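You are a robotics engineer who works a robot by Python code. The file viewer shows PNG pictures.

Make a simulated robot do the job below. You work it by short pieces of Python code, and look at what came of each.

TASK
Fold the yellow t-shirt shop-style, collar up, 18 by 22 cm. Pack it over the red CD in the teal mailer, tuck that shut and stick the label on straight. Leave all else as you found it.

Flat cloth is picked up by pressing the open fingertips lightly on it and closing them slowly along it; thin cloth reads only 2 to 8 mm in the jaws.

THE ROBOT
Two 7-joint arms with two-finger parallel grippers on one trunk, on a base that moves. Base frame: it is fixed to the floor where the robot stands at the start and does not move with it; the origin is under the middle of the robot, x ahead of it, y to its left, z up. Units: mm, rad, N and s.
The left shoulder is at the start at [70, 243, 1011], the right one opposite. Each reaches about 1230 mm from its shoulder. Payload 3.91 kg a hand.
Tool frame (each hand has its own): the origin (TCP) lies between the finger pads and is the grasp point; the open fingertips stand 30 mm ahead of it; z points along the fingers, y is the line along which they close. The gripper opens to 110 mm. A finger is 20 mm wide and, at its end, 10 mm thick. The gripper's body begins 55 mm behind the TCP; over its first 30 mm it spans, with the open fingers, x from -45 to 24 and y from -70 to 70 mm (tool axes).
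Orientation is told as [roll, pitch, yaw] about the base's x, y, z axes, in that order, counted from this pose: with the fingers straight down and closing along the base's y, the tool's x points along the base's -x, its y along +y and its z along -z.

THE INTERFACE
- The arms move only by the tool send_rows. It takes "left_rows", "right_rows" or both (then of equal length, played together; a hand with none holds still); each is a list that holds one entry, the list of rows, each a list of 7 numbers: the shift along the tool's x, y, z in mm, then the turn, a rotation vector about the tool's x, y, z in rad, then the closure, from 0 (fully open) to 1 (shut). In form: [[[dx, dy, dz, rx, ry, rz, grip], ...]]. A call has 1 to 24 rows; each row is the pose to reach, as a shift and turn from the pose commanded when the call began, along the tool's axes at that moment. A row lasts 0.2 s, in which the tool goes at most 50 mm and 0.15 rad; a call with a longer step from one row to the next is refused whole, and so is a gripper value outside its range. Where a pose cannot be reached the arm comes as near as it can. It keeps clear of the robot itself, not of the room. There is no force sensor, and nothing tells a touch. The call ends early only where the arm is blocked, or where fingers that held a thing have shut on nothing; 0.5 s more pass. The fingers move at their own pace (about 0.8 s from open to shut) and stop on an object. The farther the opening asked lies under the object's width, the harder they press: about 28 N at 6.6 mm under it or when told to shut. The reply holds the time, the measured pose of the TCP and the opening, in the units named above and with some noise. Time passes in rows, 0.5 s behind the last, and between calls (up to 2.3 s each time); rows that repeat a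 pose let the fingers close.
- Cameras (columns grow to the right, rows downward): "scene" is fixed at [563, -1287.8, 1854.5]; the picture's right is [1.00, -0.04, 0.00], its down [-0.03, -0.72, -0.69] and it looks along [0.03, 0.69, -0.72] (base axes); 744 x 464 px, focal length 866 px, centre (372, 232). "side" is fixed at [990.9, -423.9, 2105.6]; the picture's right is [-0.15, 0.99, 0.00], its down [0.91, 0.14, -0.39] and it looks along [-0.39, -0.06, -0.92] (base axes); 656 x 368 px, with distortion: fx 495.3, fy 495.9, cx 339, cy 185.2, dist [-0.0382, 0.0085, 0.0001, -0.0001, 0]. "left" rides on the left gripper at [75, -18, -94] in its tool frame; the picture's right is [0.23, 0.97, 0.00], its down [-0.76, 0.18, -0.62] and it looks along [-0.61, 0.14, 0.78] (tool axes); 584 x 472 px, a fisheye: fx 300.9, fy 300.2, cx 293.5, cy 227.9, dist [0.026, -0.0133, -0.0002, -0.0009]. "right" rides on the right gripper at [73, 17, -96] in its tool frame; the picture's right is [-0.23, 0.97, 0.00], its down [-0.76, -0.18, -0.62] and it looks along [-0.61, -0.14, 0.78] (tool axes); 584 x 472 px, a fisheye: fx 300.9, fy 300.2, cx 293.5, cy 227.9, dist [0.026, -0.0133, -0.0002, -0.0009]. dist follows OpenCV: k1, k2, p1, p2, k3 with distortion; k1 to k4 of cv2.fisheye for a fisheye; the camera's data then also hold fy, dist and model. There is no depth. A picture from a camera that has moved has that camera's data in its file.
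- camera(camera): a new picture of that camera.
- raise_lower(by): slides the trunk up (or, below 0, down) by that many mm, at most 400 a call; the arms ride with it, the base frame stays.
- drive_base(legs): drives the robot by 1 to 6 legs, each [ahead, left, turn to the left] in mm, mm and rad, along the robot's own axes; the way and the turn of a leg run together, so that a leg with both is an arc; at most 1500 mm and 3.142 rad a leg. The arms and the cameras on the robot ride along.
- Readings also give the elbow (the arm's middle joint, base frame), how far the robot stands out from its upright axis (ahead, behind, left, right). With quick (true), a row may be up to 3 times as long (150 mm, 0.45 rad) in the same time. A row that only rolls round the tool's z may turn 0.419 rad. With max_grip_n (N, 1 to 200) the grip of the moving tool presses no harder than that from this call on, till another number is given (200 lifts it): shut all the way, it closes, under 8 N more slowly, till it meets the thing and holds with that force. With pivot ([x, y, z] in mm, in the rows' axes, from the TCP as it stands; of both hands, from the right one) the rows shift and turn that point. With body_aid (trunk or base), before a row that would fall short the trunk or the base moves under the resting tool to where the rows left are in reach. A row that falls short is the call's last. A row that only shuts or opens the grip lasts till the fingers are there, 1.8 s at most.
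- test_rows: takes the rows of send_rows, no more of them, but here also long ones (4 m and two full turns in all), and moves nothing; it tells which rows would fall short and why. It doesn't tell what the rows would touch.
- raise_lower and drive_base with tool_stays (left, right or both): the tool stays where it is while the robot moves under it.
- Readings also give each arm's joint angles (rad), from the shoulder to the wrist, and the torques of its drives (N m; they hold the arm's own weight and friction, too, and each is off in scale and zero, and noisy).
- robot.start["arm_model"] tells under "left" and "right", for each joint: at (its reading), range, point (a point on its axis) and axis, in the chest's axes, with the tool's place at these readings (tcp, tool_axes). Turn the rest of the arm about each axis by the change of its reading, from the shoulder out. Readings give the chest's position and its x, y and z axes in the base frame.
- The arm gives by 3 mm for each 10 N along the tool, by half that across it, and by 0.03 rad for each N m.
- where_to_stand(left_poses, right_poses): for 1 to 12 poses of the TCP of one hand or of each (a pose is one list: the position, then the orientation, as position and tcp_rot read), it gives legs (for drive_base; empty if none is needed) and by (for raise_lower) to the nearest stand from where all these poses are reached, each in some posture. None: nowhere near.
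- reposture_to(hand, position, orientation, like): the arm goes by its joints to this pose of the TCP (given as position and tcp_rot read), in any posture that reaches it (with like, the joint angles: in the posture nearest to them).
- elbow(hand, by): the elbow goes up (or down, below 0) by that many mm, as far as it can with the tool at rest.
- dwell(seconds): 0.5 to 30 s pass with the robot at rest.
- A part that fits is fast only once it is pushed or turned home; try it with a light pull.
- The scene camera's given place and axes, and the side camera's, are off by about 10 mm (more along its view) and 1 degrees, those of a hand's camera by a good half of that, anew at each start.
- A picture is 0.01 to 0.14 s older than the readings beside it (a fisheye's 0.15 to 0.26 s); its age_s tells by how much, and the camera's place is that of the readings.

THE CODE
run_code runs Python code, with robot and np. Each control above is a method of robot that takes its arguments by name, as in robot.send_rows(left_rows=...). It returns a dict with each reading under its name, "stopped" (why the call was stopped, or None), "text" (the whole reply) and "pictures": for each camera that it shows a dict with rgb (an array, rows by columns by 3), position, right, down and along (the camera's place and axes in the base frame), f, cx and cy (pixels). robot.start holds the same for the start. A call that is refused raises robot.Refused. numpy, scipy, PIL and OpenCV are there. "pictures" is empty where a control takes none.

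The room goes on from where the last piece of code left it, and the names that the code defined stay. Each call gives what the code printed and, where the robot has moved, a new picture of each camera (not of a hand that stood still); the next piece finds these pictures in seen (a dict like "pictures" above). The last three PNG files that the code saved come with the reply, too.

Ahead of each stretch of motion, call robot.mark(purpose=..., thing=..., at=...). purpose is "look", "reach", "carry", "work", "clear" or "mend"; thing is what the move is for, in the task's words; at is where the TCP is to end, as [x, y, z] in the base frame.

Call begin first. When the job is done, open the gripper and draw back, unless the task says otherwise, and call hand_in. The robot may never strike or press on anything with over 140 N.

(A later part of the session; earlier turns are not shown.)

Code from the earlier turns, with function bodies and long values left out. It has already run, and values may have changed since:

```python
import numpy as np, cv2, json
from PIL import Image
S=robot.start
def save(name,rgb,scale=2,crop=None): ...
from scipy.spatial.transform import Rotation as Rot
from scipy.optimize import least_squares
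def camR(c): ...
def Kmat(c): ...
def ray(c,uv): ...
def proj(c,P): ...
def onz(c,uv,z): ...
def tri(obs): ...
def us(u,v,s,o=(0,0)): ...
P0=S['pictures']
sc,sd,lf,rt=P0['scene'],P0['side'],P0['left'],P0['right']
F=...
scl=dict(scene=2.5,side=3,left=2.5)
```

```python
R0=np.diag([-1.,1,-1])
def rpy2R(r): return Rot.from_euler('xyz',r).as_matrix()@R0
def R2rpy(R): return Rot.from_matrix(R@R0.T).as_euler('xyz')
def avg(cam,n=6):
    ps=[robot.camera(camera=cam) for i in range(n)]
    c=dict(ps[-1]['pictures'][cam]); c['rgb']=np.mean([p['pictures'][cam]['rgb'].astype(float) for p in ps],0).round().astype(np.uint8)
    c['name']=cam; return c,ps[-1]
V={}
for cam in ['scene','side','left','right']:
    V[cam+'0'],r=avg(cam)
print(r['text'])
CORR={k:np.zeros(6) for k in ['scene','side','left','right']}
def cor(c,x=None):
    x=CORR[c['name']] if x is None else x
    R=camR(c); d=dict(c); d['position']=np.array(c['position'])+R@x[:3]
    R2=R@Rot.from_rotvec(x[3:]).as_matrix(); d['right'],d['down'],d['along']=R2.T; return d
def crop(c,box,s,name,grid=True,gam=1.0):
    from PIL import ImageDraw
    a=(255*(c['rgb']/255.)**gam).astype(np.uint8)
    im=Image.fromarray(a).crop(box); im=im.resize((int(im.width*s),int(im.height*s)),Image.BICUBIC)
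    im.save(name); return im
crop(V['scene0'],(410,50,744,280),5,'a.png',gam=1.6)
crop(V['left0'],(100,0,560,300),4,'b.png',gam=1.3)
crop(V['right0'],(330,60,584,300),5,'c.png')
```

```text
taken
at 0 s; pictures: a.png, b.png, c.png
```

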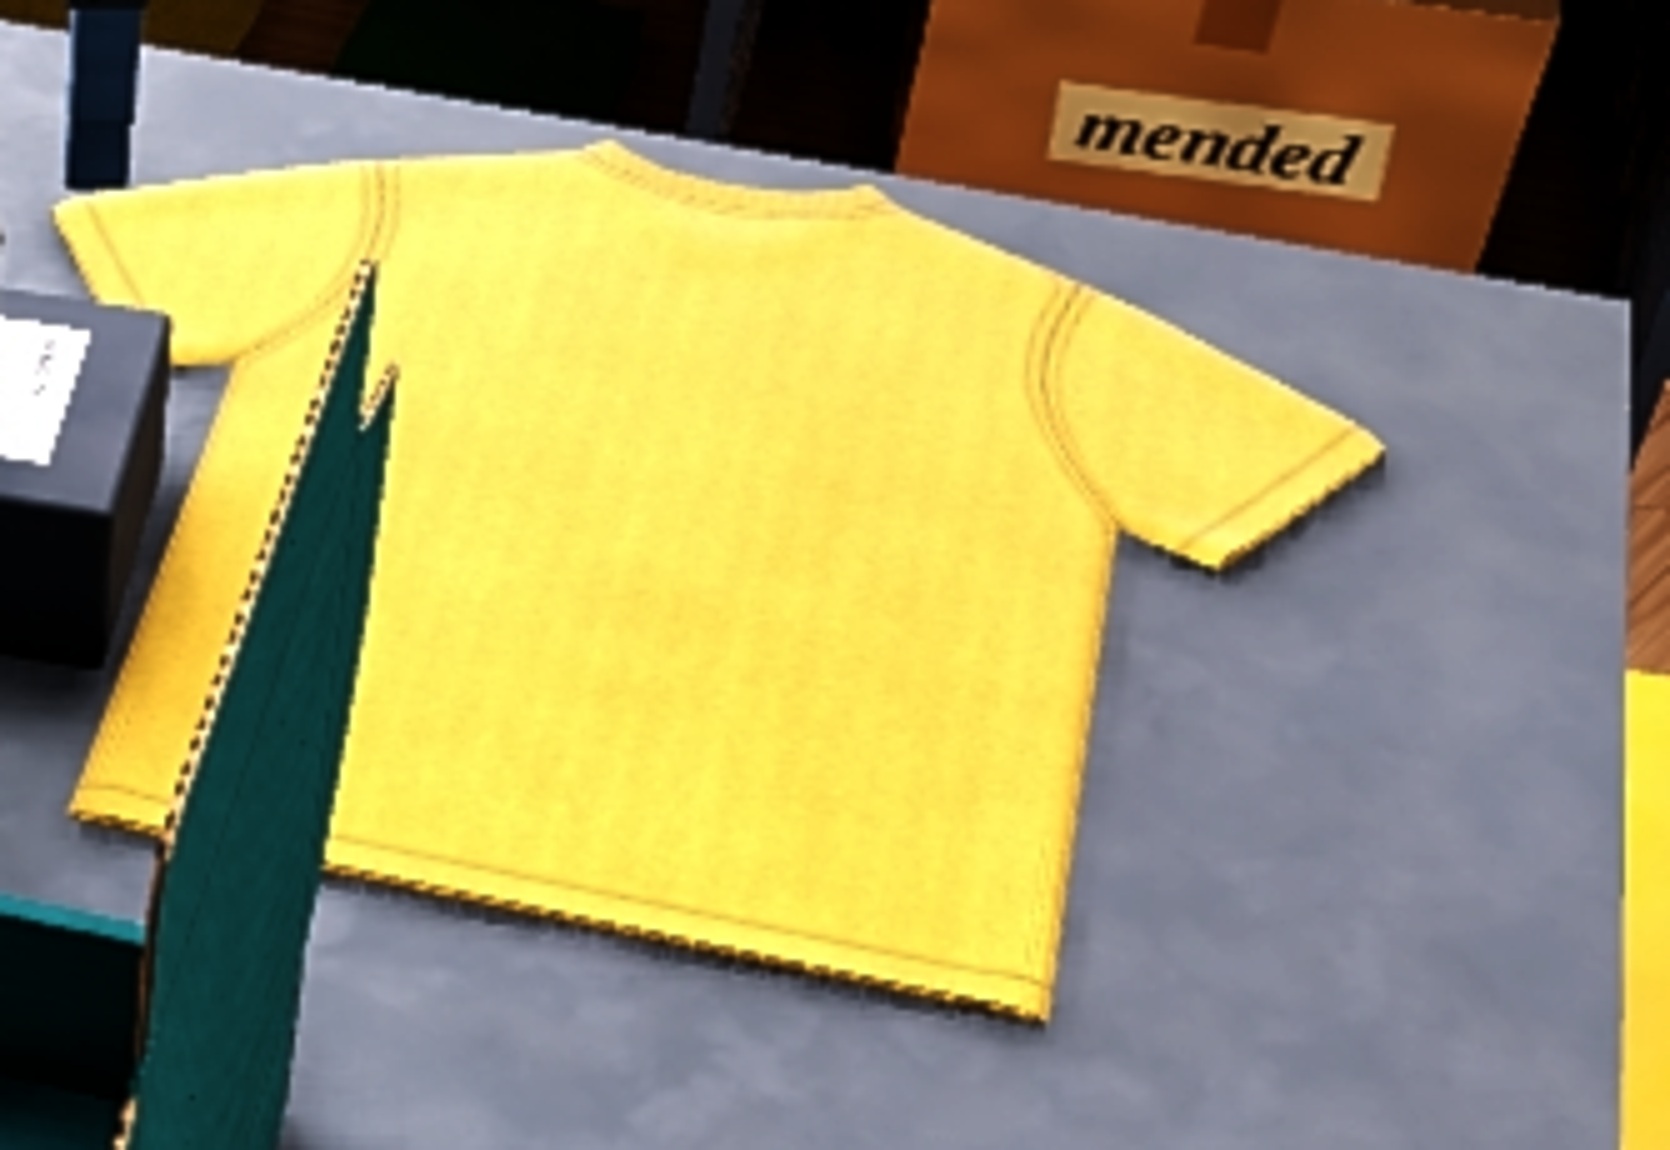

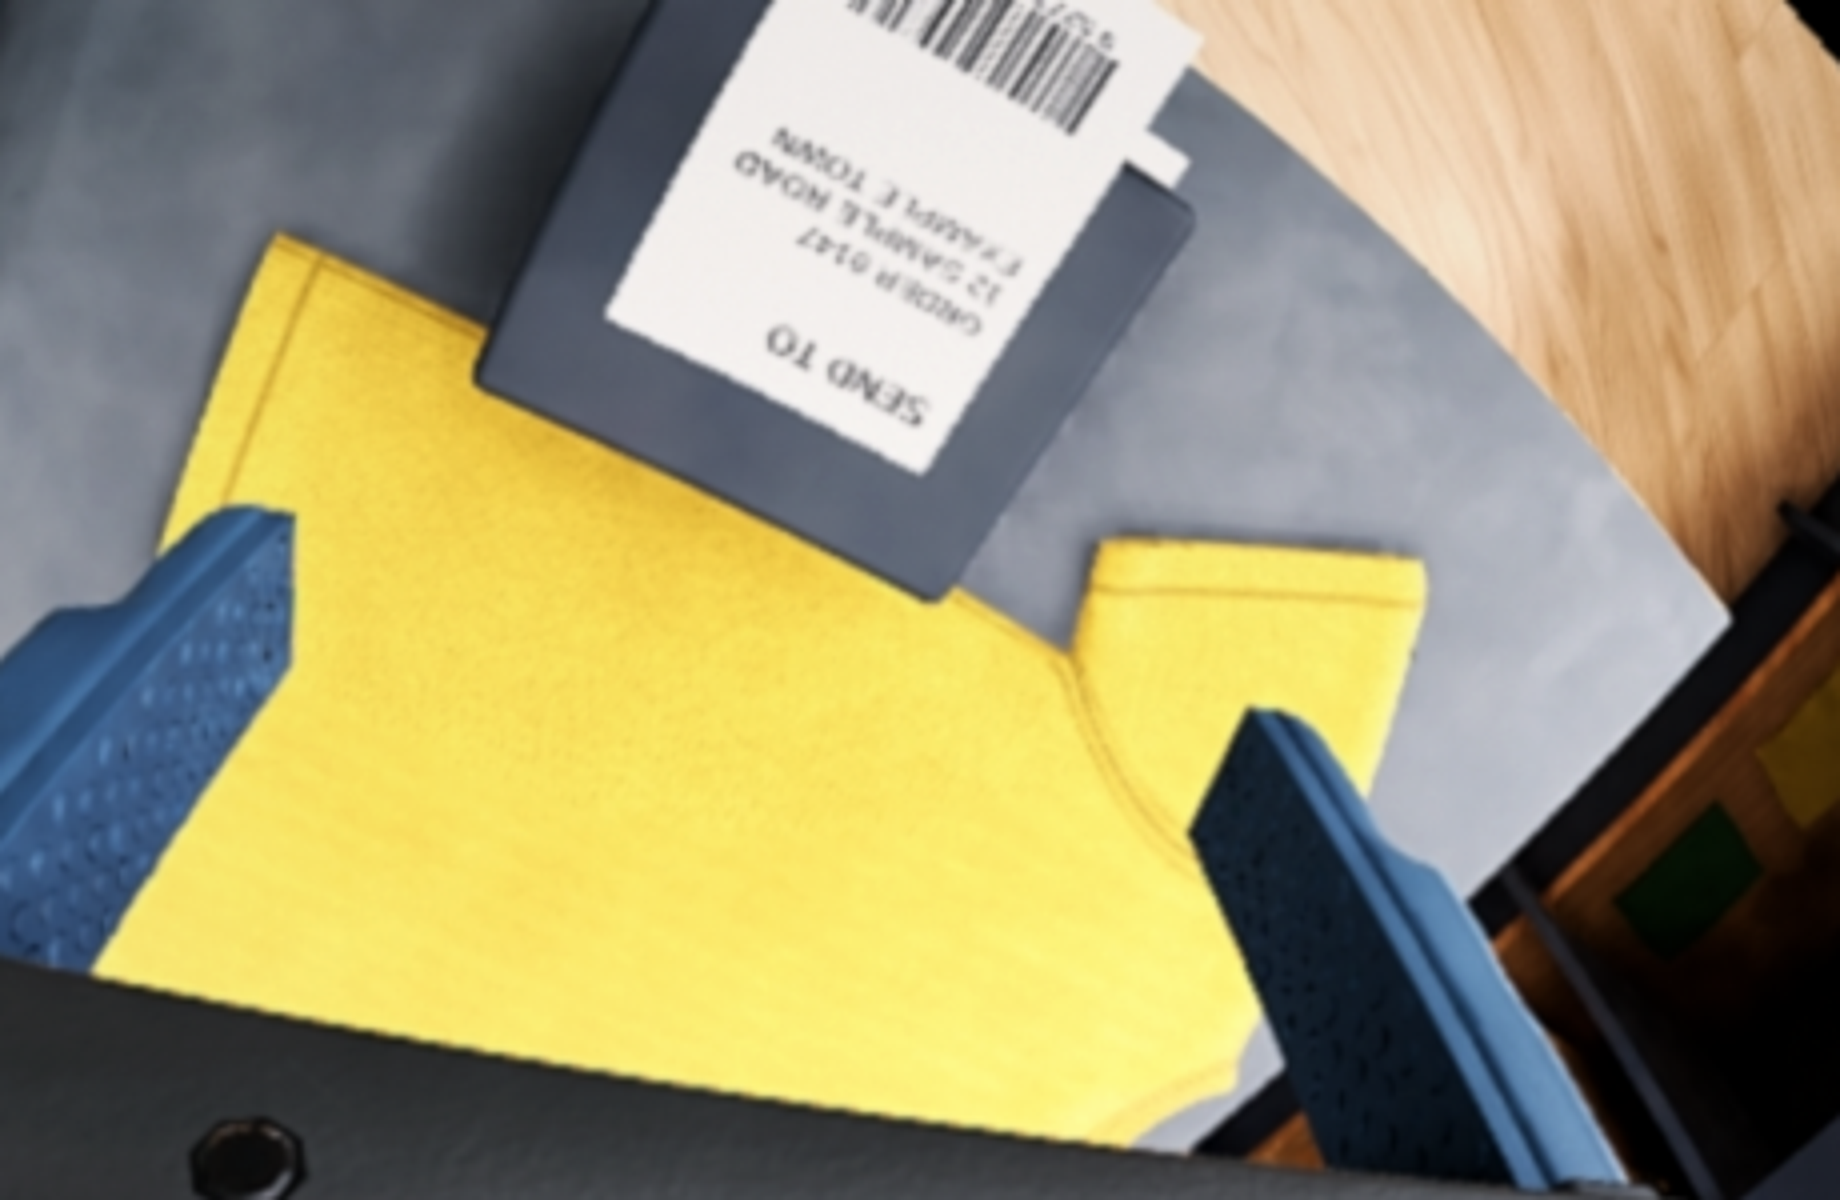

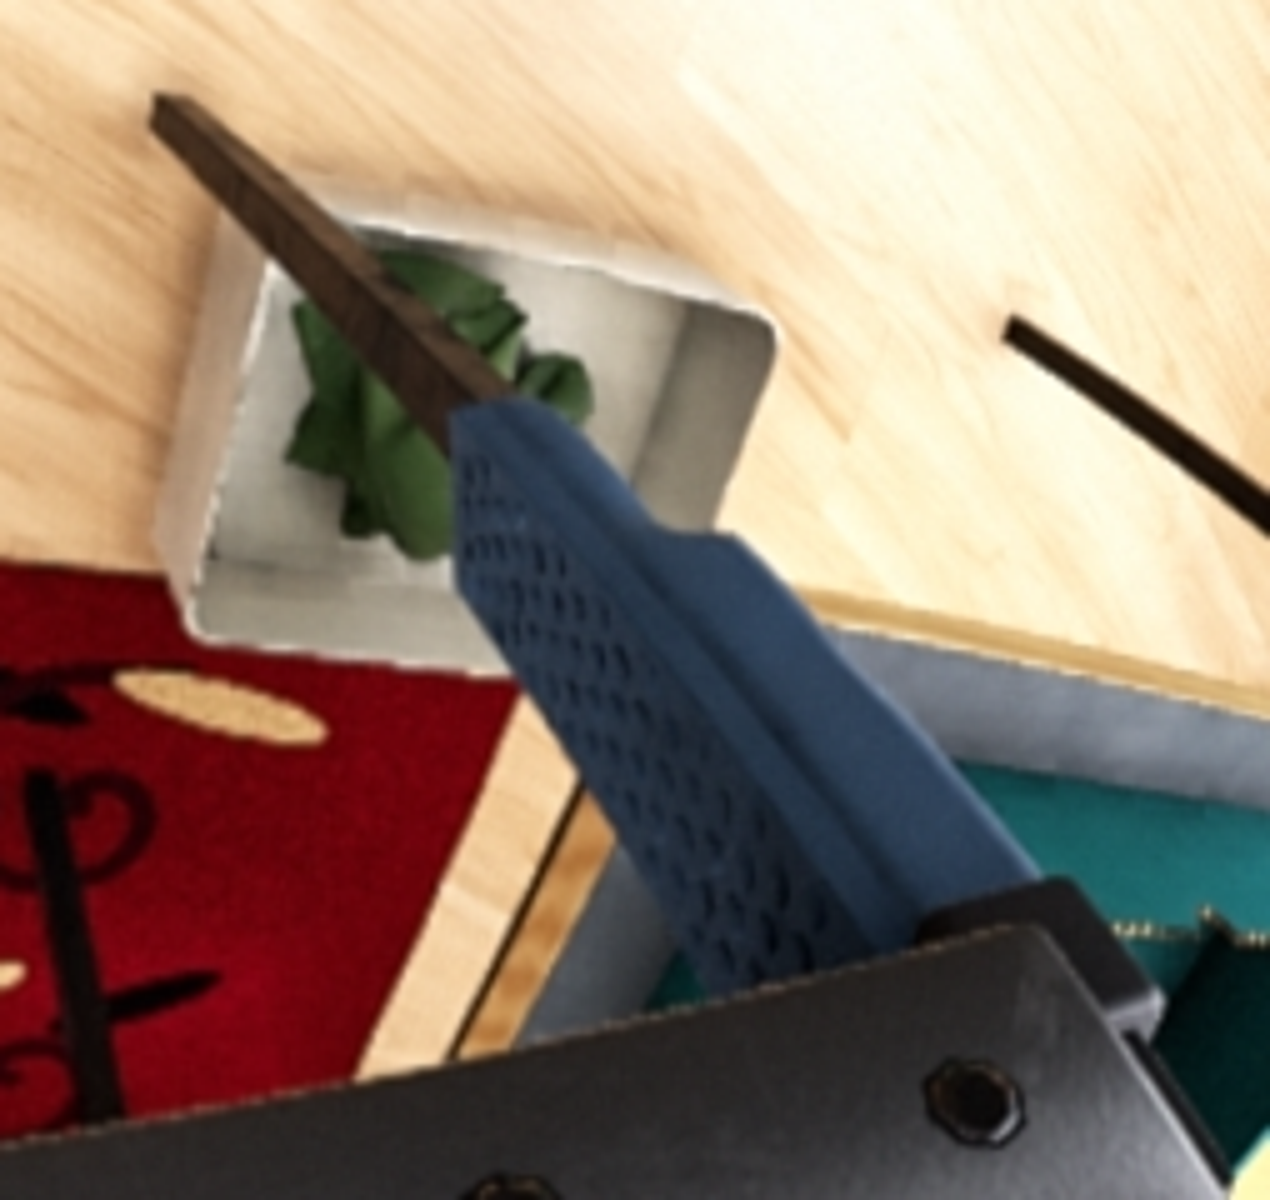

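```python
OBS=[]  # (view, point name, uv, sigma)
KNOWN={} # name -> xyz
ZC={}   # name -> (height over the table, sigma)
for k,o in F.items():
    for c,uv in o.items():
        if k=='earL': continue
        OBS.append((c+'0',k,us(*uv,scl[c]),0.6))
def add(view,s,o,sig=0.6,**pts):
    for k,uv in pts.items(): OBS.append((view,k,us(*uv,s,o),sig))
def toolpt(r,h,p): return np.array(r[h+'_position'])+rpy2R(r[h+'_tcp_rot'])@np.array(p,float)
MOUNT={'left':np.array([75,-18,-94.]),'right':np.array([73,17,-96.])}
for h in ['left','right']:
    c=V[h+'0']; R=rpy2R(S[h+'_tcp_rot']); print(h,(c['position']-S[h+'_position'])@R, (R.T@camR(c)).round(3).tolist())
    for n,p in dict(a=(10,-55,30),b=(-10,-55,30),c=(10,55,30),d=(-10,55,30)).items():
        KNOWN[h+n]=toolpt(S,h,p); print(n,proj(c,KNOWN[h+n]))
add('left0',4,(100,0),1.0,lefta=(294,514),leftb=(291,665),leftc=(1251,709),leftd=(1189,832))
add('right0',5,(330,60),1.0,rightc=(450,412),rightd=(455,585))
add('right0',1,(0,0),1.2,righta=(193,190),rightb=(207,216))
KNOWN['lfo']=toolpt(S,'left',(0,-64,30))
add('scene0',5,(410,50),1.0,lfo=(98,187))
add('scene0',5,(410,50),tabFL=(1630,299),pitN=(238,361),pitF=(1117,526),slvFin=(1218,567),slvFout=(1386,447),hemF=(1049,1016),colN=(609,140),colF=(870,185))
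add('left0',4,(100,0),colN=(1236,1088))
add('side0',6,(240,150),earL=(1025,800),tuckL=(862,645),tuckR=(230,345),boxBR=(272,590),boxBL=(835,868))
add('scene0',5,(250,80),earL=(1195,215),tuckL=(1170,112),tuckR=(962,692),boxBR=(866,1672))
for k in ['tabNR','tabNL','tabFL','boxBR','boxBL']: ZC[k]=(0,0.5)
for k in ['hemN','slvNin','slvNout','pitN','pitF','slvFin','slvFout','hemF','colN','colF']: ZC[k]=(4,1.5)
for k in ['cd1','cd2','cd3','cd4','cdc']: ZC[k]=(5,1.5)
PT={}; ZT=785.; EXTRA=[]
def ba(verbose=True):
    global ZT
    names=sorted({o[1] for o in OBS if o[1] not in KNOWN})
    names=[n for n in names if n in ZC or len({o[0] for o in OBS if o[1]==n})>1]
    obs=[o for o in OBS if o[1] in names or o[1] in KNOWN]
    cams=list(CORR)
    x0=[np.concatenate([CORR[c] for c in cams]),[ZT]]
    for n in names:
        oo=[(cor(V[o[0]]),o[2]) for o in obs if o[1]==n]
        x0.append(tri(oo)[0] if len(oo)>1 else onz(*oo[0],ZT+ZC[n][0]))
    x0=np.concatenate(x0); views=sorted({o[0] for o in obs})
    def unpack(x):
        C={c:x[6*i:6*i+6] for i,c in enumerate(cams)}; P=dict(KNOWN); P.update({n:x[25+3*i:28+3*i] for i,n in enumerate(names)}); return C,x[24],P
    byv={v:[o for o in obs if o[0]==v] for v in views}
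    def f(x):
        C,z,P=unpack(x); r=[]
        for v in views:
            c=cor(V[v],C[V[v]['name']]); oo=byv[v]
            r.append(((proj(c,[P[o[1]] for o in oo])-np.array([o[2] for o in oo]))/np.array([o[3] for o in oo])[:,None]).ravel())
        for c in cams:
            s=np.array([7,7,12,.012,.012,.012])*(1 if c in('scene','side') else .5); r.append(C[c]/s)
        r.append([(P[n][2]-z-ZC[n][0])/ZC[n][1] for n in names if n in ZC])
        for e in EXTRA: r.append(np.atleast_1d(e(P,z)))
        return np.concatenate(r)
    s=least_squares(f,x0,loss='soft_l1',x_scale='jac')
    C,ZT,P=unpack(s.x); CORR.update(C); PT.update(P)
    cov=np.linalg.inv(s.jac.T@s.jac)
    print('ZT',round(ZT,1),'+-',round(cov[24,24]**.5,1))
    for c in cams: print(c,C[c][:3],np.degrees(C[c][3:]).round(2).tolist())
    for o in obs:
        e=proj(cor(V[o[0]]),P[o[1]])[0]-o[2]
        if np.abs(e).max()>1.3: print('res',o[0],o[1],e)
    if verbose:
        for i,n in enumerate(names): print(n,P[n],np.sqrt(np.diag(cov)[25+3*i:28+3*i]))
ba()
```

```text
left [ 74.7 -19.2 -94.4] [[0.227, -0.762, -0.606], [0.974, 0.177, 0.143], [-0.002, -0.623, 0.782]]
a [[186.3 153.8]]
b [[184.9 189.5]]
c [[405.4 198.7]]
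d [[390.1 228.3]]
right [ 73.6  17.9 -94.4] [[-0.228, -0.762, -0.607], [0.974, -0.178, -0.141], [-0.001, -0.623, 0.782]]
a [[182.3 196.4]]
b [[197.6 226.3]]
c [[402.6 150.9]]
d [[403.9 186.9]]
ZT 796.7 +- 2.7
scene [ 0.3 10.7  7.5] [0.83, -0.4, -0.36]
side [ 2.   1.6 -6.6] [0.03, -0.01, 0.2]
left [ 1.8  9.  13.9] [-0.04, -0.2, 0.27]
right [-6.9  3.7  4.5] [-0.12, -0.09, 0.03]
res side0 blkFR [ 0.9 -2.2]
res left0 leftd [-0.7  2.1]
res right0 rightd [-0.5  1.6]
res right0 righta [-0.4 -2.8]
res right0 rightb [0.8 2.8]
res side0 boxBR [1.7 1.1]
blkFL [728.2 -26.7 870.2] [1.3 1.1 2.5]
blkFR [ 697.3 -137.9  870.6] [1.2 1.  2.3]
boxBL [ 737.  -355.3  796.7] [2.5 2.7 2.7]
boxBR [ 651.6 -619.   796.8] [2.8 4.3 2.8]
boxNL [ 521.9 -286.5  872.8] [1.9 2.5 3.2]
boxNR [ 436.4 -553.2  878.8] [3.1 4.  3.8]
cd1 [ 744.1 -505.2  802.1] [2.6 3.3 3. ]
cd2 [ 869.9 -509.8  801.2] [3.  3.4 3. ]
cd3 [ 864.1 -634.8  801.4] [3.4 4.2 3. ]
cd4 [ 738.7 -630.1  802. ] [2.9 4.1 3. ]
cdc [ 800.2 -569.9  801.9] [2.9 3.7 3. ]
colF [1030.3  142.8  800.7] [3.7 5.  3.1]
colN [929.7 178.4 800.4] [3.  3.6 3. ]
earL [ 756.9 -305.4 1065.9] [1.7 2.4 2.5]
earR [ 636.3 -667.3 1065.8] [2.5 4.2 2.7]
hemF [ 997.4 -319.8  800.7] [3.6 3.4 3.1]
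hemN [ 681.8 -213.2  800. ] [1.4 1.5 2.6]
labFL [697.6 -39.2 874.5] [1.1 1.  2.5]
labFR [ 678.  -112.8  873.6] [1.  0.8 2.3]
pitF [1079.4  -72.1  800.7] [4.  4.1 3.1]
pitN [762.   34.6 801. ] [1.7 1.9 2.8]
slvFin [1111.   -96.2  800.7] [4.3 4.2 3.1]
slvFout [1192.2  -29.1  800.7] [5.  5.  3.1]
slvNin [723.6  31.4 800.7] [1.5 1.8 3. ]
slvNout [698.6 137.2 800. ] [1.6 2.9 3. ]
tabFL [1316.8   64.4  796.7] [6.  6.  2.7]
tabNL [672.  280.  796.7] [1.9 4.3 2.7]
tabNR [ 388.5 -576.3  796.5] [3.6 4.4 2.7]
tuckL [ 733.6 -373.2 1153.7] [1.7 2.7 2.6]
tuckR [ 660.3 -598.  1161.9] [2.3 3.8 3. ]
at 0 s; pictures: none, as the robot has not moved
```

```python
TH=np.radians(-18.25)
RT=Rot.from_euler('z',TH).as_matrix()   # table axes u,v,z in base
def T2B(p): return np.array(p,float)@RT.T
def B2T(p): return np.array(p,float)@RT
for n in PT:
    if n not in KNOWN: print(n,B2T(PT[n]))
from PIL import ImageDraw
def ortho(c,z,ur,vr,s=2.,name=None,step=50,gam=1.0,marks=(),raw=False):
    # picture: right = -v, up = +u
    c=c if raw else cor(c)
    W=int((vr[1]-vr[0])*s);H=int((ur[1]-ur[0])*s)
    vv,uu=np.meshgrid(vr[1]-(np.arange(W)+.5)/s,ur[1]-(np.arange(H)+.5)/s)
    P=T2B(np.stack([uu.ravel(),vv.ravel(),np.full(uu.size,z)],1))
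    q=proj(c,P).astype(np.float32).reshape(H,W,2)
    a=cv2.remap((255*(c['rgb']/255.)**gam).astype(np.uint8),q[...,0],q[...,1],cv2.INTER_CUBIC)
    im=Image.fromarray(a); d=ImageDraw.Draw(im,'RGBA')
    if step:
        for u in range(int(np.ceil(ur[0]/step)*step),int(ur[1])+1,step):
            y=(ur[1]-u)*s; d.line([0,y,W,y],fill=(0,0,255,70)); d.text((2,y),str(u),fill=(255,0,0,255),font_size=15)
        for v in range(int(np.ceil(vr[0]/step)*step),int(vr[1])+1,step):
            x=(vr[1]-v)*s; d.line([x,0,x,H],fill=(0,0,255,70)); d.text((x+2,2),str(v),fill=(255,0,0,255),font_size=15)
    for m in marks:
        x=(vr[1]-m[1])*s;y=(ur[1]-m[0])*s; d.ellipse([x-4,y-4,x+4,y+4],outline=(255,0,255,255),width=2)
    if name: im.save(name)
    return im
ortho(V['scene0'],ZT+4,(520,1260),(-480,520),1.6,'a.png',gam=1.5)
i1=ortho(V['scene0'],0,(-700,1500),(-900,1700),0.36,step=200); i2=ortho(V['side0'],0,(-700,1500),(-900,1700),0.36,step=200)
def hcat(ims,name):
    o=Image.new('RGB',(sum(i.width for i in ims),max(i.height for i in ims)));x=0
    for i in ims: o.paste(i,(x,0));x+=i.width
    o.save(name)
hcat([i1,i2],'b.png')
r=robot.test_rows(left_rows=[[[-200,0,100,0,0,0.5,0]]]); print(r)
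```

```text
blkFL [699.9 202.7 870.2]
blkFR [705.4  87.4 870.6]
boxBL [ 811.2 -106.7  796.7]
boxBR [ 812.7 -383.9  796.8]
boxNL [ 585.4 -108.7  872.8]
boxNR [ 587.6 -388.7  878.8]
cd1 [ 864.9 -246.7  802.1]
cd2 [ 985.8 -211.7  801.2]
cd3 [1019.5 -332.3  801.4]
cd4 [ 898.9 -367.1  802. ]
cdc [ 938.4 -290.6  801.9]
colF [933.7 458.2 800.7]
colN [827.1 460.5 800.4]
earL [ 814.5  -53.  1065.9]
earR [ 813.3 -434.4 1065.8]
hemF [1047.3    8.6  800.7]
hemN [714.2  11.1 800. ]
labFL [674.8 181.2 874.5]
labFR [679.2 105.2 873.6]
pitF [1047.7  269.5  800.7]
pitN [712.8 271.5 801. ]
slvFin [1085.2  256.5  800.7]
slvFout [1141.3  345.7  800.7]
slvNin [677.3 256.4 800.7]
slvNout [620.5 349.  800. ]
tabFL [1230.4  473.6  796.7]
tabNL [550.5 476.4 796.7]
tabNR [ 549.5 -425.7  796.5]
tuckL [ 813.6 -124.7 1153.7]
tuckR [ 814.3 -361.1 1161.9]
{'stopped': None, 'text': 'every row is in reach', 'every row is in reach': '', 'pictures': {}}
at 0 s; pictures: scene, side, a.png, b.png
```

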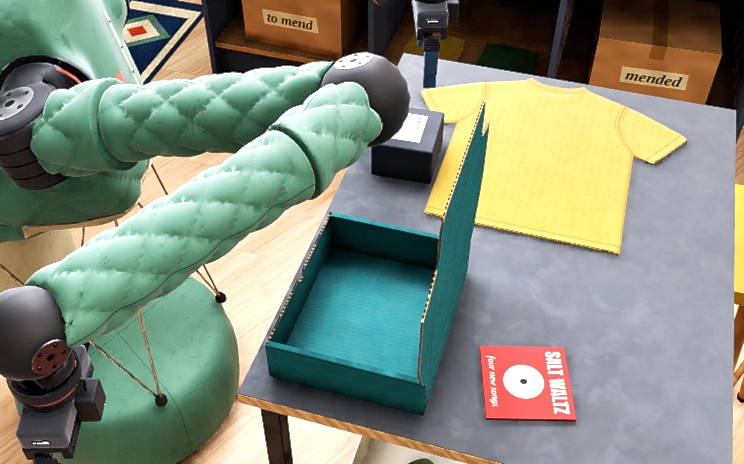

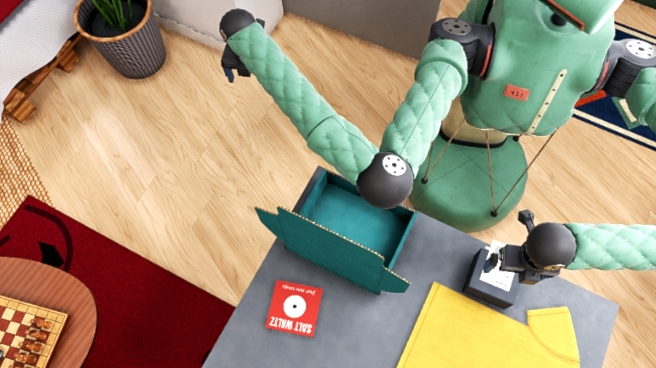

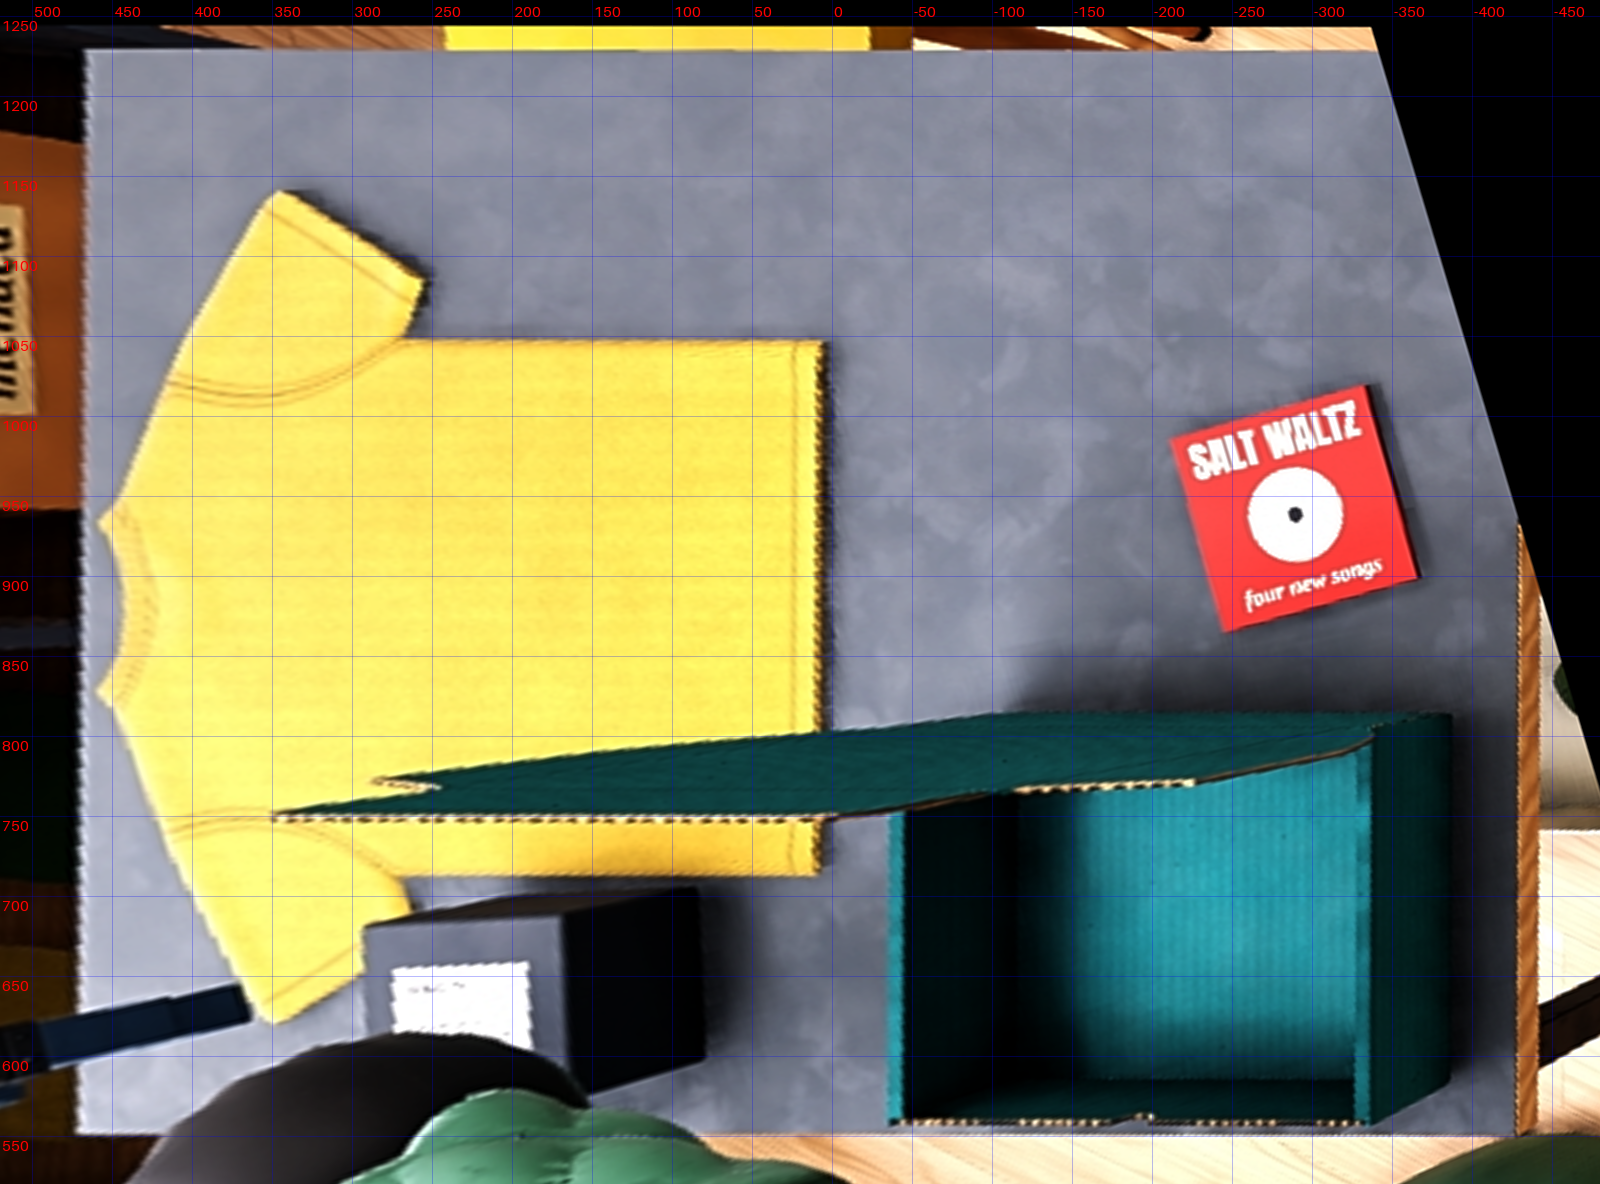

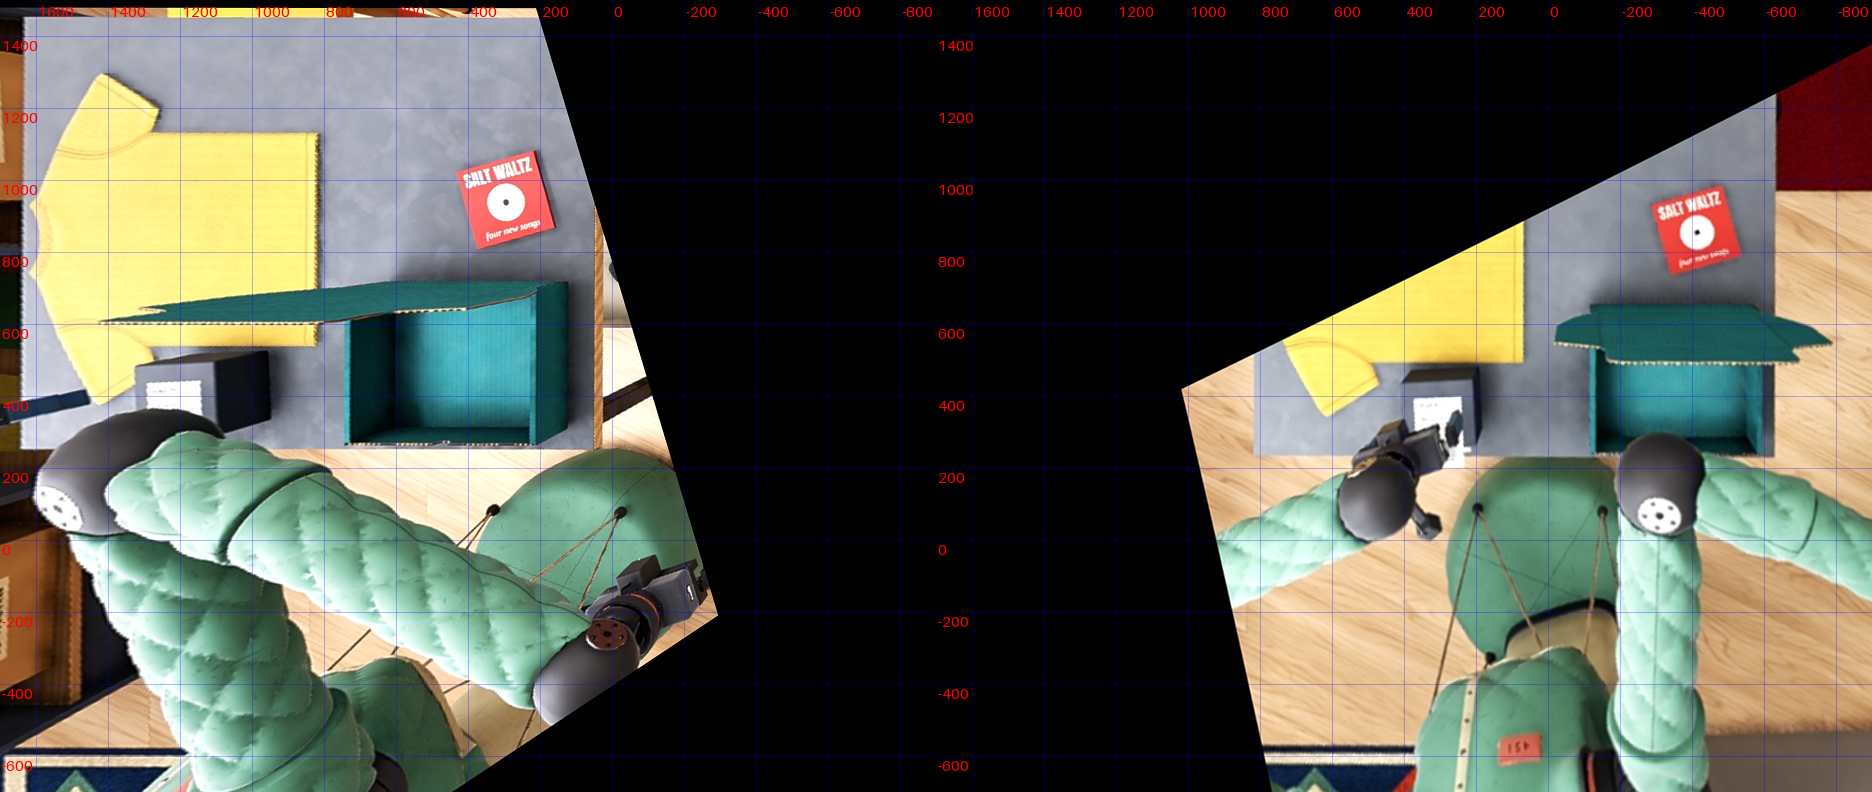

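```python
AM=S['arm_model']
def fkc(h,q):
    m=AM[h]; R=np.eye(3); t=np.zeros(3); pts=[]
    for i in range(7):
        a=np.array(m['axis'][i]);a=a/np.linalg.norm(a);p=np.array(m['point'][i])
        pts.append(R@p+t)
        Ri=Rot.from_rotvec(a*(q[i]-m['at'][i])).as_matrix()
        t=R@(p-Ri@p)+t; R=R@Ri
    return R@np.array(m['tcp'])+t, R@np.array(m['tool_axes']).T, np.array(pts)
def chest_of(r): return np.array(r['chest position']),np.array(r['chest axes']).T
def fk(h,q,ch):
    p,R,pts=fkc(h,q); return ch[1]@p+ch[0],ch[1]@R,pts@ch[1].T+ch[0]
for h in ['left','right']:
    p,R,pts=fk(h,S[h+'_joint angles'],chest_of(S)); print(p,S[h+'_position'],np.degrees(R2rpy(R)),pts[3],S[h+'_elbow'])
def ik(h,p,R,ch,q0,w=3.0,pref=None):
    lo,hi=np.array(AM[h]['range']).T; q0=np.clip(q0,lo+1e-3,hi-1e-3)
    def f(q):
        pp,RR,pts=fk(h,q,ch)
        r=[pp-p,300*Rot.from_matrix(RR@R.T).as_rotvec(),w*(q-q0)]
        if pref is not None: r.append(np.atleast_1d(pref(pts,q)))
        return np.concatenate(r)
    s=least_squares(f,q0,bounds=(lo,hi),xtol=1e-5,ftol=1e-5); return s.x,np.linalg.norm(s.fun[:6])
def chest_at(u,v,head,z): 
    Rz=Rot.from_euler('z',head).as_matrix(); b=T2B([u,v,0]); return b+Rz@np.array([9.4,-2.6,z]),Rz@chest_of(S)[1]
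def ori(zdir,xdir):
    # tool axes from table-frame directions
    z=np.array(zdir,float);z/=np.linalg.norm(z);x=np.array(xdir,float);x-=z*(x@z);x/=np.linalg.norm(x)
    return RT@np.array([x,np.cross(z,x),z]).T
c=cor(V['scene0'])
for uv in [(213,72),(205,10),(370,60),(560,50)]: print('shelf',B2T(onz(c,uv,0)))
c=cor(V['side0'])
for uv in [(285,14),(420,58),(155,25),(135,78),(97,345),(236,305)]: print('side floor',B2T(onz(c,uv,0)))
def pose6(p,R): return [*map(float,T2B(p)),*map(float,R2rpy(R))]
Lp=[pose6([1115,320,825],ori([0,0,-1],[0,1,0])),pose6([650,320,825],ori([0,0,-1],[0,1,0]))]
Rp=[pose6([1025,35,825],ori([0,0,-1],[0,-1,0])),pose6([735,35,825],ori([0,0,-1],[0,-1,0]))]
print(robot.where_to_stand(left_poses=Lp,right_poses=Rp)['text'])
```

```text
[ 676.5  -72.6 1046.5] [685.9, -75.1, 1039.3] [-0.1 -0.4  0. ] [ 563.   409.9 1162.1] [563.0, 410.0, 1162.0]
[ 237.1 -766.4 1008. ] [246.8, -768.8, 1003.0] [-0.2 -0.6  0. ] [ 563.5 -388.1 1182. ] [564.0, -388.0, 1182.0]
shelf [-381.7 1319.1    0. ]
shelf [-588.7 1704.2    0. ]
shelf [ 147.  1557.7    0. ]
shelf [ 815.6 1826.9    0. ]
side floor [ -496.4 -1212.2     0. ]
side floor [-555.2 -439.2    0. ]
side floor [ -117.7 -1809.3     0. ]
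side floor [  213.2 -1700.8     0. ]
side floor [ 1362.7 -1064.1     0. ]
side floor [ 961.6 -635.7    0. ]
legs: [[300.0, -75.0, 0.0]]
by: 200.0
at 0 s; pictures: scene, side
```

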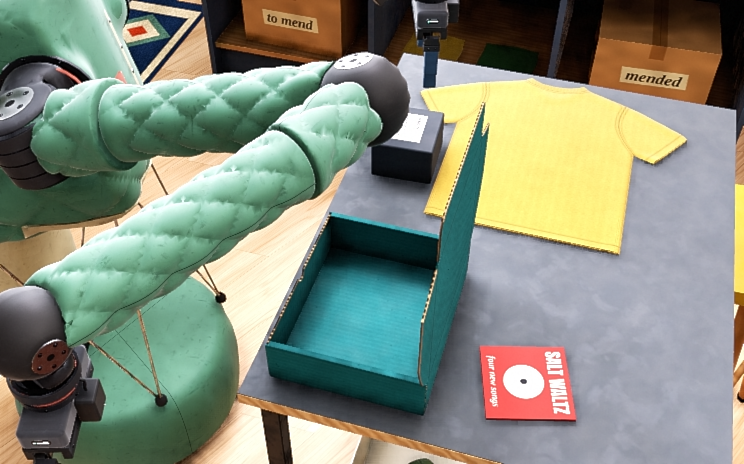

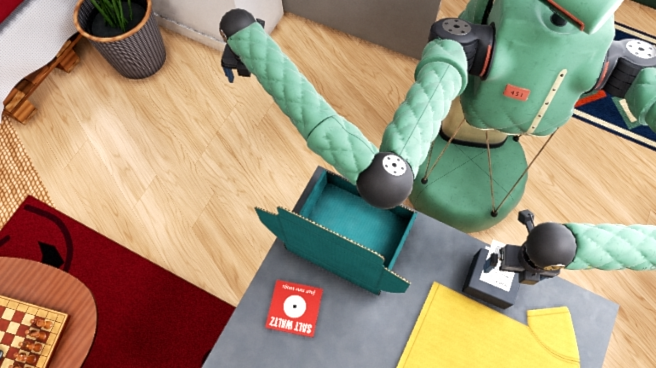

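```python
LID=[((812,816),(-386,-105),(797,1100)),((812,816),(-437,-51),(890,1068)),((812,816),(-367,-121),(1090,1163))]
def boxdist(P,B):
    lo=np.array([b[0] for b in B]);hi=np.array([b[1] for b in B]); return np.linalg.norm(np.maximum(0,np.maximum(lo-P,P-hi)),axis=-1)
def armclear(pts,boxes=None):
    boxes=LID if boxes is None else boxes
    p=B2T(pts); s=np.linspace(0,1,25)[:,None]
    up=p[1]+(p[3]-p[1])*s; fo=p[3]+(p[5]-p[3])*s
    return min(min((boxdist(up,B)-62).min(),(boxdist(fo,B)-(58-8*s[:,0])).min()) for B in boxes)
def track(h,q,path,ch):
    out=[]
    for p,R in path:
        q,e=ik(h,T2B(p),R,ch,q,w=1.0); pts=fk(h,q,ch)[2]; out.append((q,e,B2T(pts[3]),armclear(pts)))
    return out
from scipy.spatial.transform import Slerp
def interp(p0,R0_,p1,R1,n):
    sl=Slerp([0,1],Rot.from_matrix([R0_,R1])); return [(np.array(p0)+(np.array(p1,float)-p0)*t,sl(t).as_matrix()) for t in np.linspace(0,1,n+1)[1:]]
Rv=ori([0,0,-1],[0,1,0])
for (u,v,hd,dz) in [(200,250,-18,250),(220,380,-33,250),(250,450,-45,250),(250,450,-45,150),(220,380,-33,350)]:
    ch=chest_at(u,v,np.radians(hd),1010.6+dz); print('stand',u,v,hd,dz)
    for h,ws in [('right',[(760,150,1080),(1025,50,825),(900,50,825),(735,50,825),(860,50,825)]),('left',[(1000,350,1080),(1115,320,825),(820,320,825),(650,320,825),(940,320,825)])]:
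        q=np.array(S[h+'_joint angles']); p,R,_=fk(h,q,ch); p=B2T(p); print(' ',h,'from',p)
        for w in ws:
            o=track(h,q,interp(p,R,w,Rv,8),ch); q=o[-1][0]; p=np.array(w,float);R=Rv
            print('   ',w,np.round(q,2).tolist(),'err %.0f'%max(a[1] for a in o),'elb',o[-1][2],'clr %.0f'%min(a[3] for a in o))
```

```text
stand 200 250 -18 250
  right from [ 440.5 -515.3 1258. ]
    (760, 150, 1080) [2.41, -0.4, 2.57, 2.26, -1.88, -1.1, 0.25] err 229 elb [ 630.5  202.2 1617.5] clr 52
    (1025, 50, 825) [1.82, -0.4, 2.57, 1.44, -2.03, -0.85, 0.85] err 212 elb [ 768.1  202.8 1355.1] clr 13
    (900, 50, 825) [1.87, -0.4, 2.57, 1.74, -1.77, -0.87, 0.48] err 105 elb [ 762.8  202.8 1379.7] clr 51
    (735, 50, 825) [1.89, -0.4, 2.57, 2.16, -1.39, -0.93, -0.09] err 138 elb [ 759.5  202.8 1392.9] clr -50
    (860, 50, 825) [1.88, -0.4, 2.57, 1.84, -1.68, -0.88, 0.34] err 137 elb [ 761.3  202.8 1386. ] clr -50
  left from [ 876.8  180.3 1296.5]
    (1000, 350, 1080) [1.59, 0.61, -1.58, 1.69, 1.59, -1.57, -0.49] err 0 elb [ 732.7  773.4 1270.2] clr 395
    (1115, 320, 825) [1.35, 0.38, -1.68, 1.21, 1.44, -1.32, -0.71] err 0 elb [ 770.8  660.3 1143.3] clr 411
    (820, 320, 825) [1.31, 0.65, -1.76, 1.99, 1.23, -1.35, -0.17] err 0 elb [ 704.5  791.2 1138.6] clr 321
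    (650, 320, 825) [1.24, 0.69, -1.83, 2.32, 1.06, -1.42, 0.13] err 0 elb [ 681.3  810.5 1110.2] clr 321
    (940, 320, 825) [1.33, 0.57, -1.72, 1.72, 1.32, -1.33, -0.38] err 0 elb [ 728.3  755.2 1143.3] clr 321
stand 220 380 -33 250
  right from [ 254.2 -421.5 1258. ]
    (760, 150, 1080) [2.38, -0.4, 2.57, 2.18, -1.91, -1.14, 0.05] err 247 elb [ 633.6  219.7 1606.6] clr 85
    (1025, 50, 825) [1.73, -0.4, 2.57, 1.16, -2.18, -0.99, 0.87] err 232 elb [ 762.6  185.8 1311.9] clr -20
    (900, 50, 825) [1.82, -0.4, 2.57, 1.54, -1.91, -0.95, 0.44] err 132 elb [ 756.5  187.4 1355.3] clr 34
    (735, 50, 825) [1.89, -0.4, 2.57, 2.03, -1.51, -0.93, -0.18] err 146 elb [ 748.6  189.4 1391.2] clr -49
    (860, 50, 825) [1.84, -0.4, 2.57, 1.66, -1.81, -0.94, 0.29] err 146 elb [ 754.1  188.  1367.5] clr -51
  left from [ 855.7  137.5 1296.5]
    (1000, 350, 1080) [1.59, 0.76, -1.59, 1.83, 1.59, -1.57, -0.25] err 0 elb [ 841.1  824.8 1270.8] clr 366
    (1115, 320, 825) [1.35, 0.57, -1.69, 1.38, 1.43, -1.3, -0.47] err 0 elb [ 863.1  730.6 1151.8] clr 411
    (820, 320, 825) [1.3, 0.71, -1.76, 2.06, 1.2, -1.35, 0.1] err 0 elb [ 834.   805.4 1136.9] clr 321
    (650, 320, 825) [1.21, 0.65, -1.82, 2.34, 1.04, -1.45, 0.44] err 0 elb [ 831.7  779.6 1094.7] clr 321
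    (940, 320, 825) [1.32, 0.69, -1.72, 1.82, 1.3, -1.32, -0.13] err 0 elb [ 841.8  792.8 1147.3] clr 321
stand 250 450 -45 250
  right from [ 116.8 -341.1 1258. ]
    (760, 150, 1080) [2.35, -0.4, 2.57, 2.12, -1.91, -1.21, -0.11] err 279 elb [ 630.   202.8 1595.8] clr 132
    (1025, 50, 825) [1.58, -0.4, 2.57, 0.74, -2.37, -1.2, 1.02] err 276 elb [ 742.   146.4 1235.5] clr -33
    (900, 50, 825) [1.73, -0.4, 2.57, 1.27, -2.05, -1.08, 0.51] err 176 elb [ 740.3  147.2 1312.3] clr 18
    (735, 50, 825) [1.87, -0.4, 2.57, 1.9, -1.61, -0.98, -0.23] err 187 elb [ 730.   152.4 1379.9] clr -51
    (860, 50, 825) [1.78, -0.4, 2.57, 1.44, -1.94, -1.05, 0.31] err 187 elb [ 737.8  148.5 1334.5] clr -51
  left from [ 821.4   80.7 1296.5]
    (1000, 350, 1080) [1.6, 0.93, -1.59, 1.95, 1.59, -1.57, -0.08] err 0 elb [ 921.5  844.5 1270.5] clr 330
    (1115, 320, 825) [1.34, 0.77, -1.7, 1.54, 1.41, -1.28, -0.3] err 0 elb [ 938.7  764.7 1163. ] clr 411
    (820, 320, 825) [1.28, 0.81, -1.77, 2.14, 1.17, -1.35, 0.29] err 0 elb [ 925.7  793.2 1139.7] clr 321
    (650, 320, 825) [1.19, 0.68, -1.81, 2.37, 1.01, -1.47, 0.65] err 0 elb [ 925.8  731.5 1087.1] clr 321
    (940, 320, 825) [1.31, 0.83, -1.73, 1.93, 1.27, -1.31, 0.05] err 0 elb [ 926.7  800.6 1154.8] clr 321
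stand 250 450 -45 150
  right from [ 116.8 -341.1 1158. ]
    (760, 150, 1080) [0.3, -0.4, -0.3, 2.29, -0.6, -2.01, 1.0] err 236 elb [462.8 319.2 700.1] clr 143
    (1025, 50, 825) [0.69, -0.4, 0.06, 1.38, -0.39, -2.01, 1.13] err 200 elb [605.9 233.5 799.6] clr 124
    (900, 50, 825) [0.44, -0.4, 0.02, 1.76, -0.46, -2.01, 1.0] err 61 elb [518.1 279.2 726.8] clr 82
    (735, 50, 825) [0.15, -0.4, -0.0, 2.16, -0.52, -2.01, 0.82] err 87 elb [398.2 340.3 674.8] clr 67
    (860, 50, 825) [0.37, -0.4, 0.01, 1.86, -0.48, -2.01, 0.95] err 85 elb [489.2 294.1 710.1] clr 66
  left from [ 821.4   80.7 1196.5]
    (1000, 350, 1080) [1.68, 0.92, -1.49, 1.93, 1.69, -1.7, -0.08] err 0 elb [ 921.9  839.8 1202.1] clr 267
    (1115, 320, 825) [1.42, 0.8, -1.63, 1.61, 1.46, -1.41, -0.29] err 0 elb [ 939.8  781.5 1098.7] clr 411
    (820, 320, 825) [1.37, 0.84, -1.67, 2.22, 1.31, -1.46, 0.3] err 0 elb [ 930.6  803.7 1081.7] clr 321
    (650, 320, 825) [1.31, 0.69, -1.71, 2.47, 1.21, -1.54, 0.7] err 0 elb [ 942.8  725.1 1042.5] clr 321
    (940, 320, 825) [1.39, 0.87, -1.65, 2.0, 1.38, -1.43, 0.05] err 0 elb [ 928.5  814.5 1092.2] clr 321
stand 220 380 -33 350
  right from [ 254.2 -421.5 1358. ]
    (760, 150, 1080) [2.18, -0.4, 2.57, 2.14, -1.74, -1.11, -0.06] err 239 elb [ 693.8  203.9 1624.4] clr 76
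    (1025, 50, 825) [1.6, -0.4, 2.57, 1.09, -2.17, -0.87, 0.9] err 229 elb [ 764.7  185.2 1343.2] clr -18
    (900, 50, 825) [1.66, -0.4, 2.57, 1.43, -1.86, -0.85, 0.47] err 113 elb [ 764.8  185.2 1375. ] clr 43
    (735, 50, 825) [1.7, -0.4, 2.57, 1.89, -1.41, -0.88, -0.18] err 134 elb [ 763.9  185.4 1395.9] clr -50
    (860, 50, 825) [1.68, -0.4, 2.57, 1.54, -1.75, -0.85, 0.31] err 134 elb [ 764.5  185.3 1383.5] clr -50
  left from [ 855.7  137.5 1396.5]
    (1000, 350, 1080) [1.52, 0.75, -1.68, 1.81, 1.5, -1.44, -0.25] err 0 elb [ 842.4  820.7 1335.8] clr 415
    (1115, 320, 825) [1.27, 0.51, -1.75, 1.26, 1.4, -1.19, -0.51] err 0 elb [ 858.3  704.  1208.4] clr 411
    (820, 320, 825) [1.21, 0.67, -1.84, 1.95, 1.1, -1.24, 0.09] err 0 elb [ 828.3  787.6 1193.8] clr 321
    (650, 320, 825) [1.11, 0.63, -1.9, 2.21, 0.9, -1.35, 0.41] err 0 elb [ 814.7  774.  1147. ] clr 321
    (940, 320, 825) [1.24, 0.64, -1.8, 1.71, 1.23, -1.2, -0.15] err 0 elb [ 838.3  771.6 1205.7] clr 321
at 0 s; pictures: none, as the robot has not moved
```

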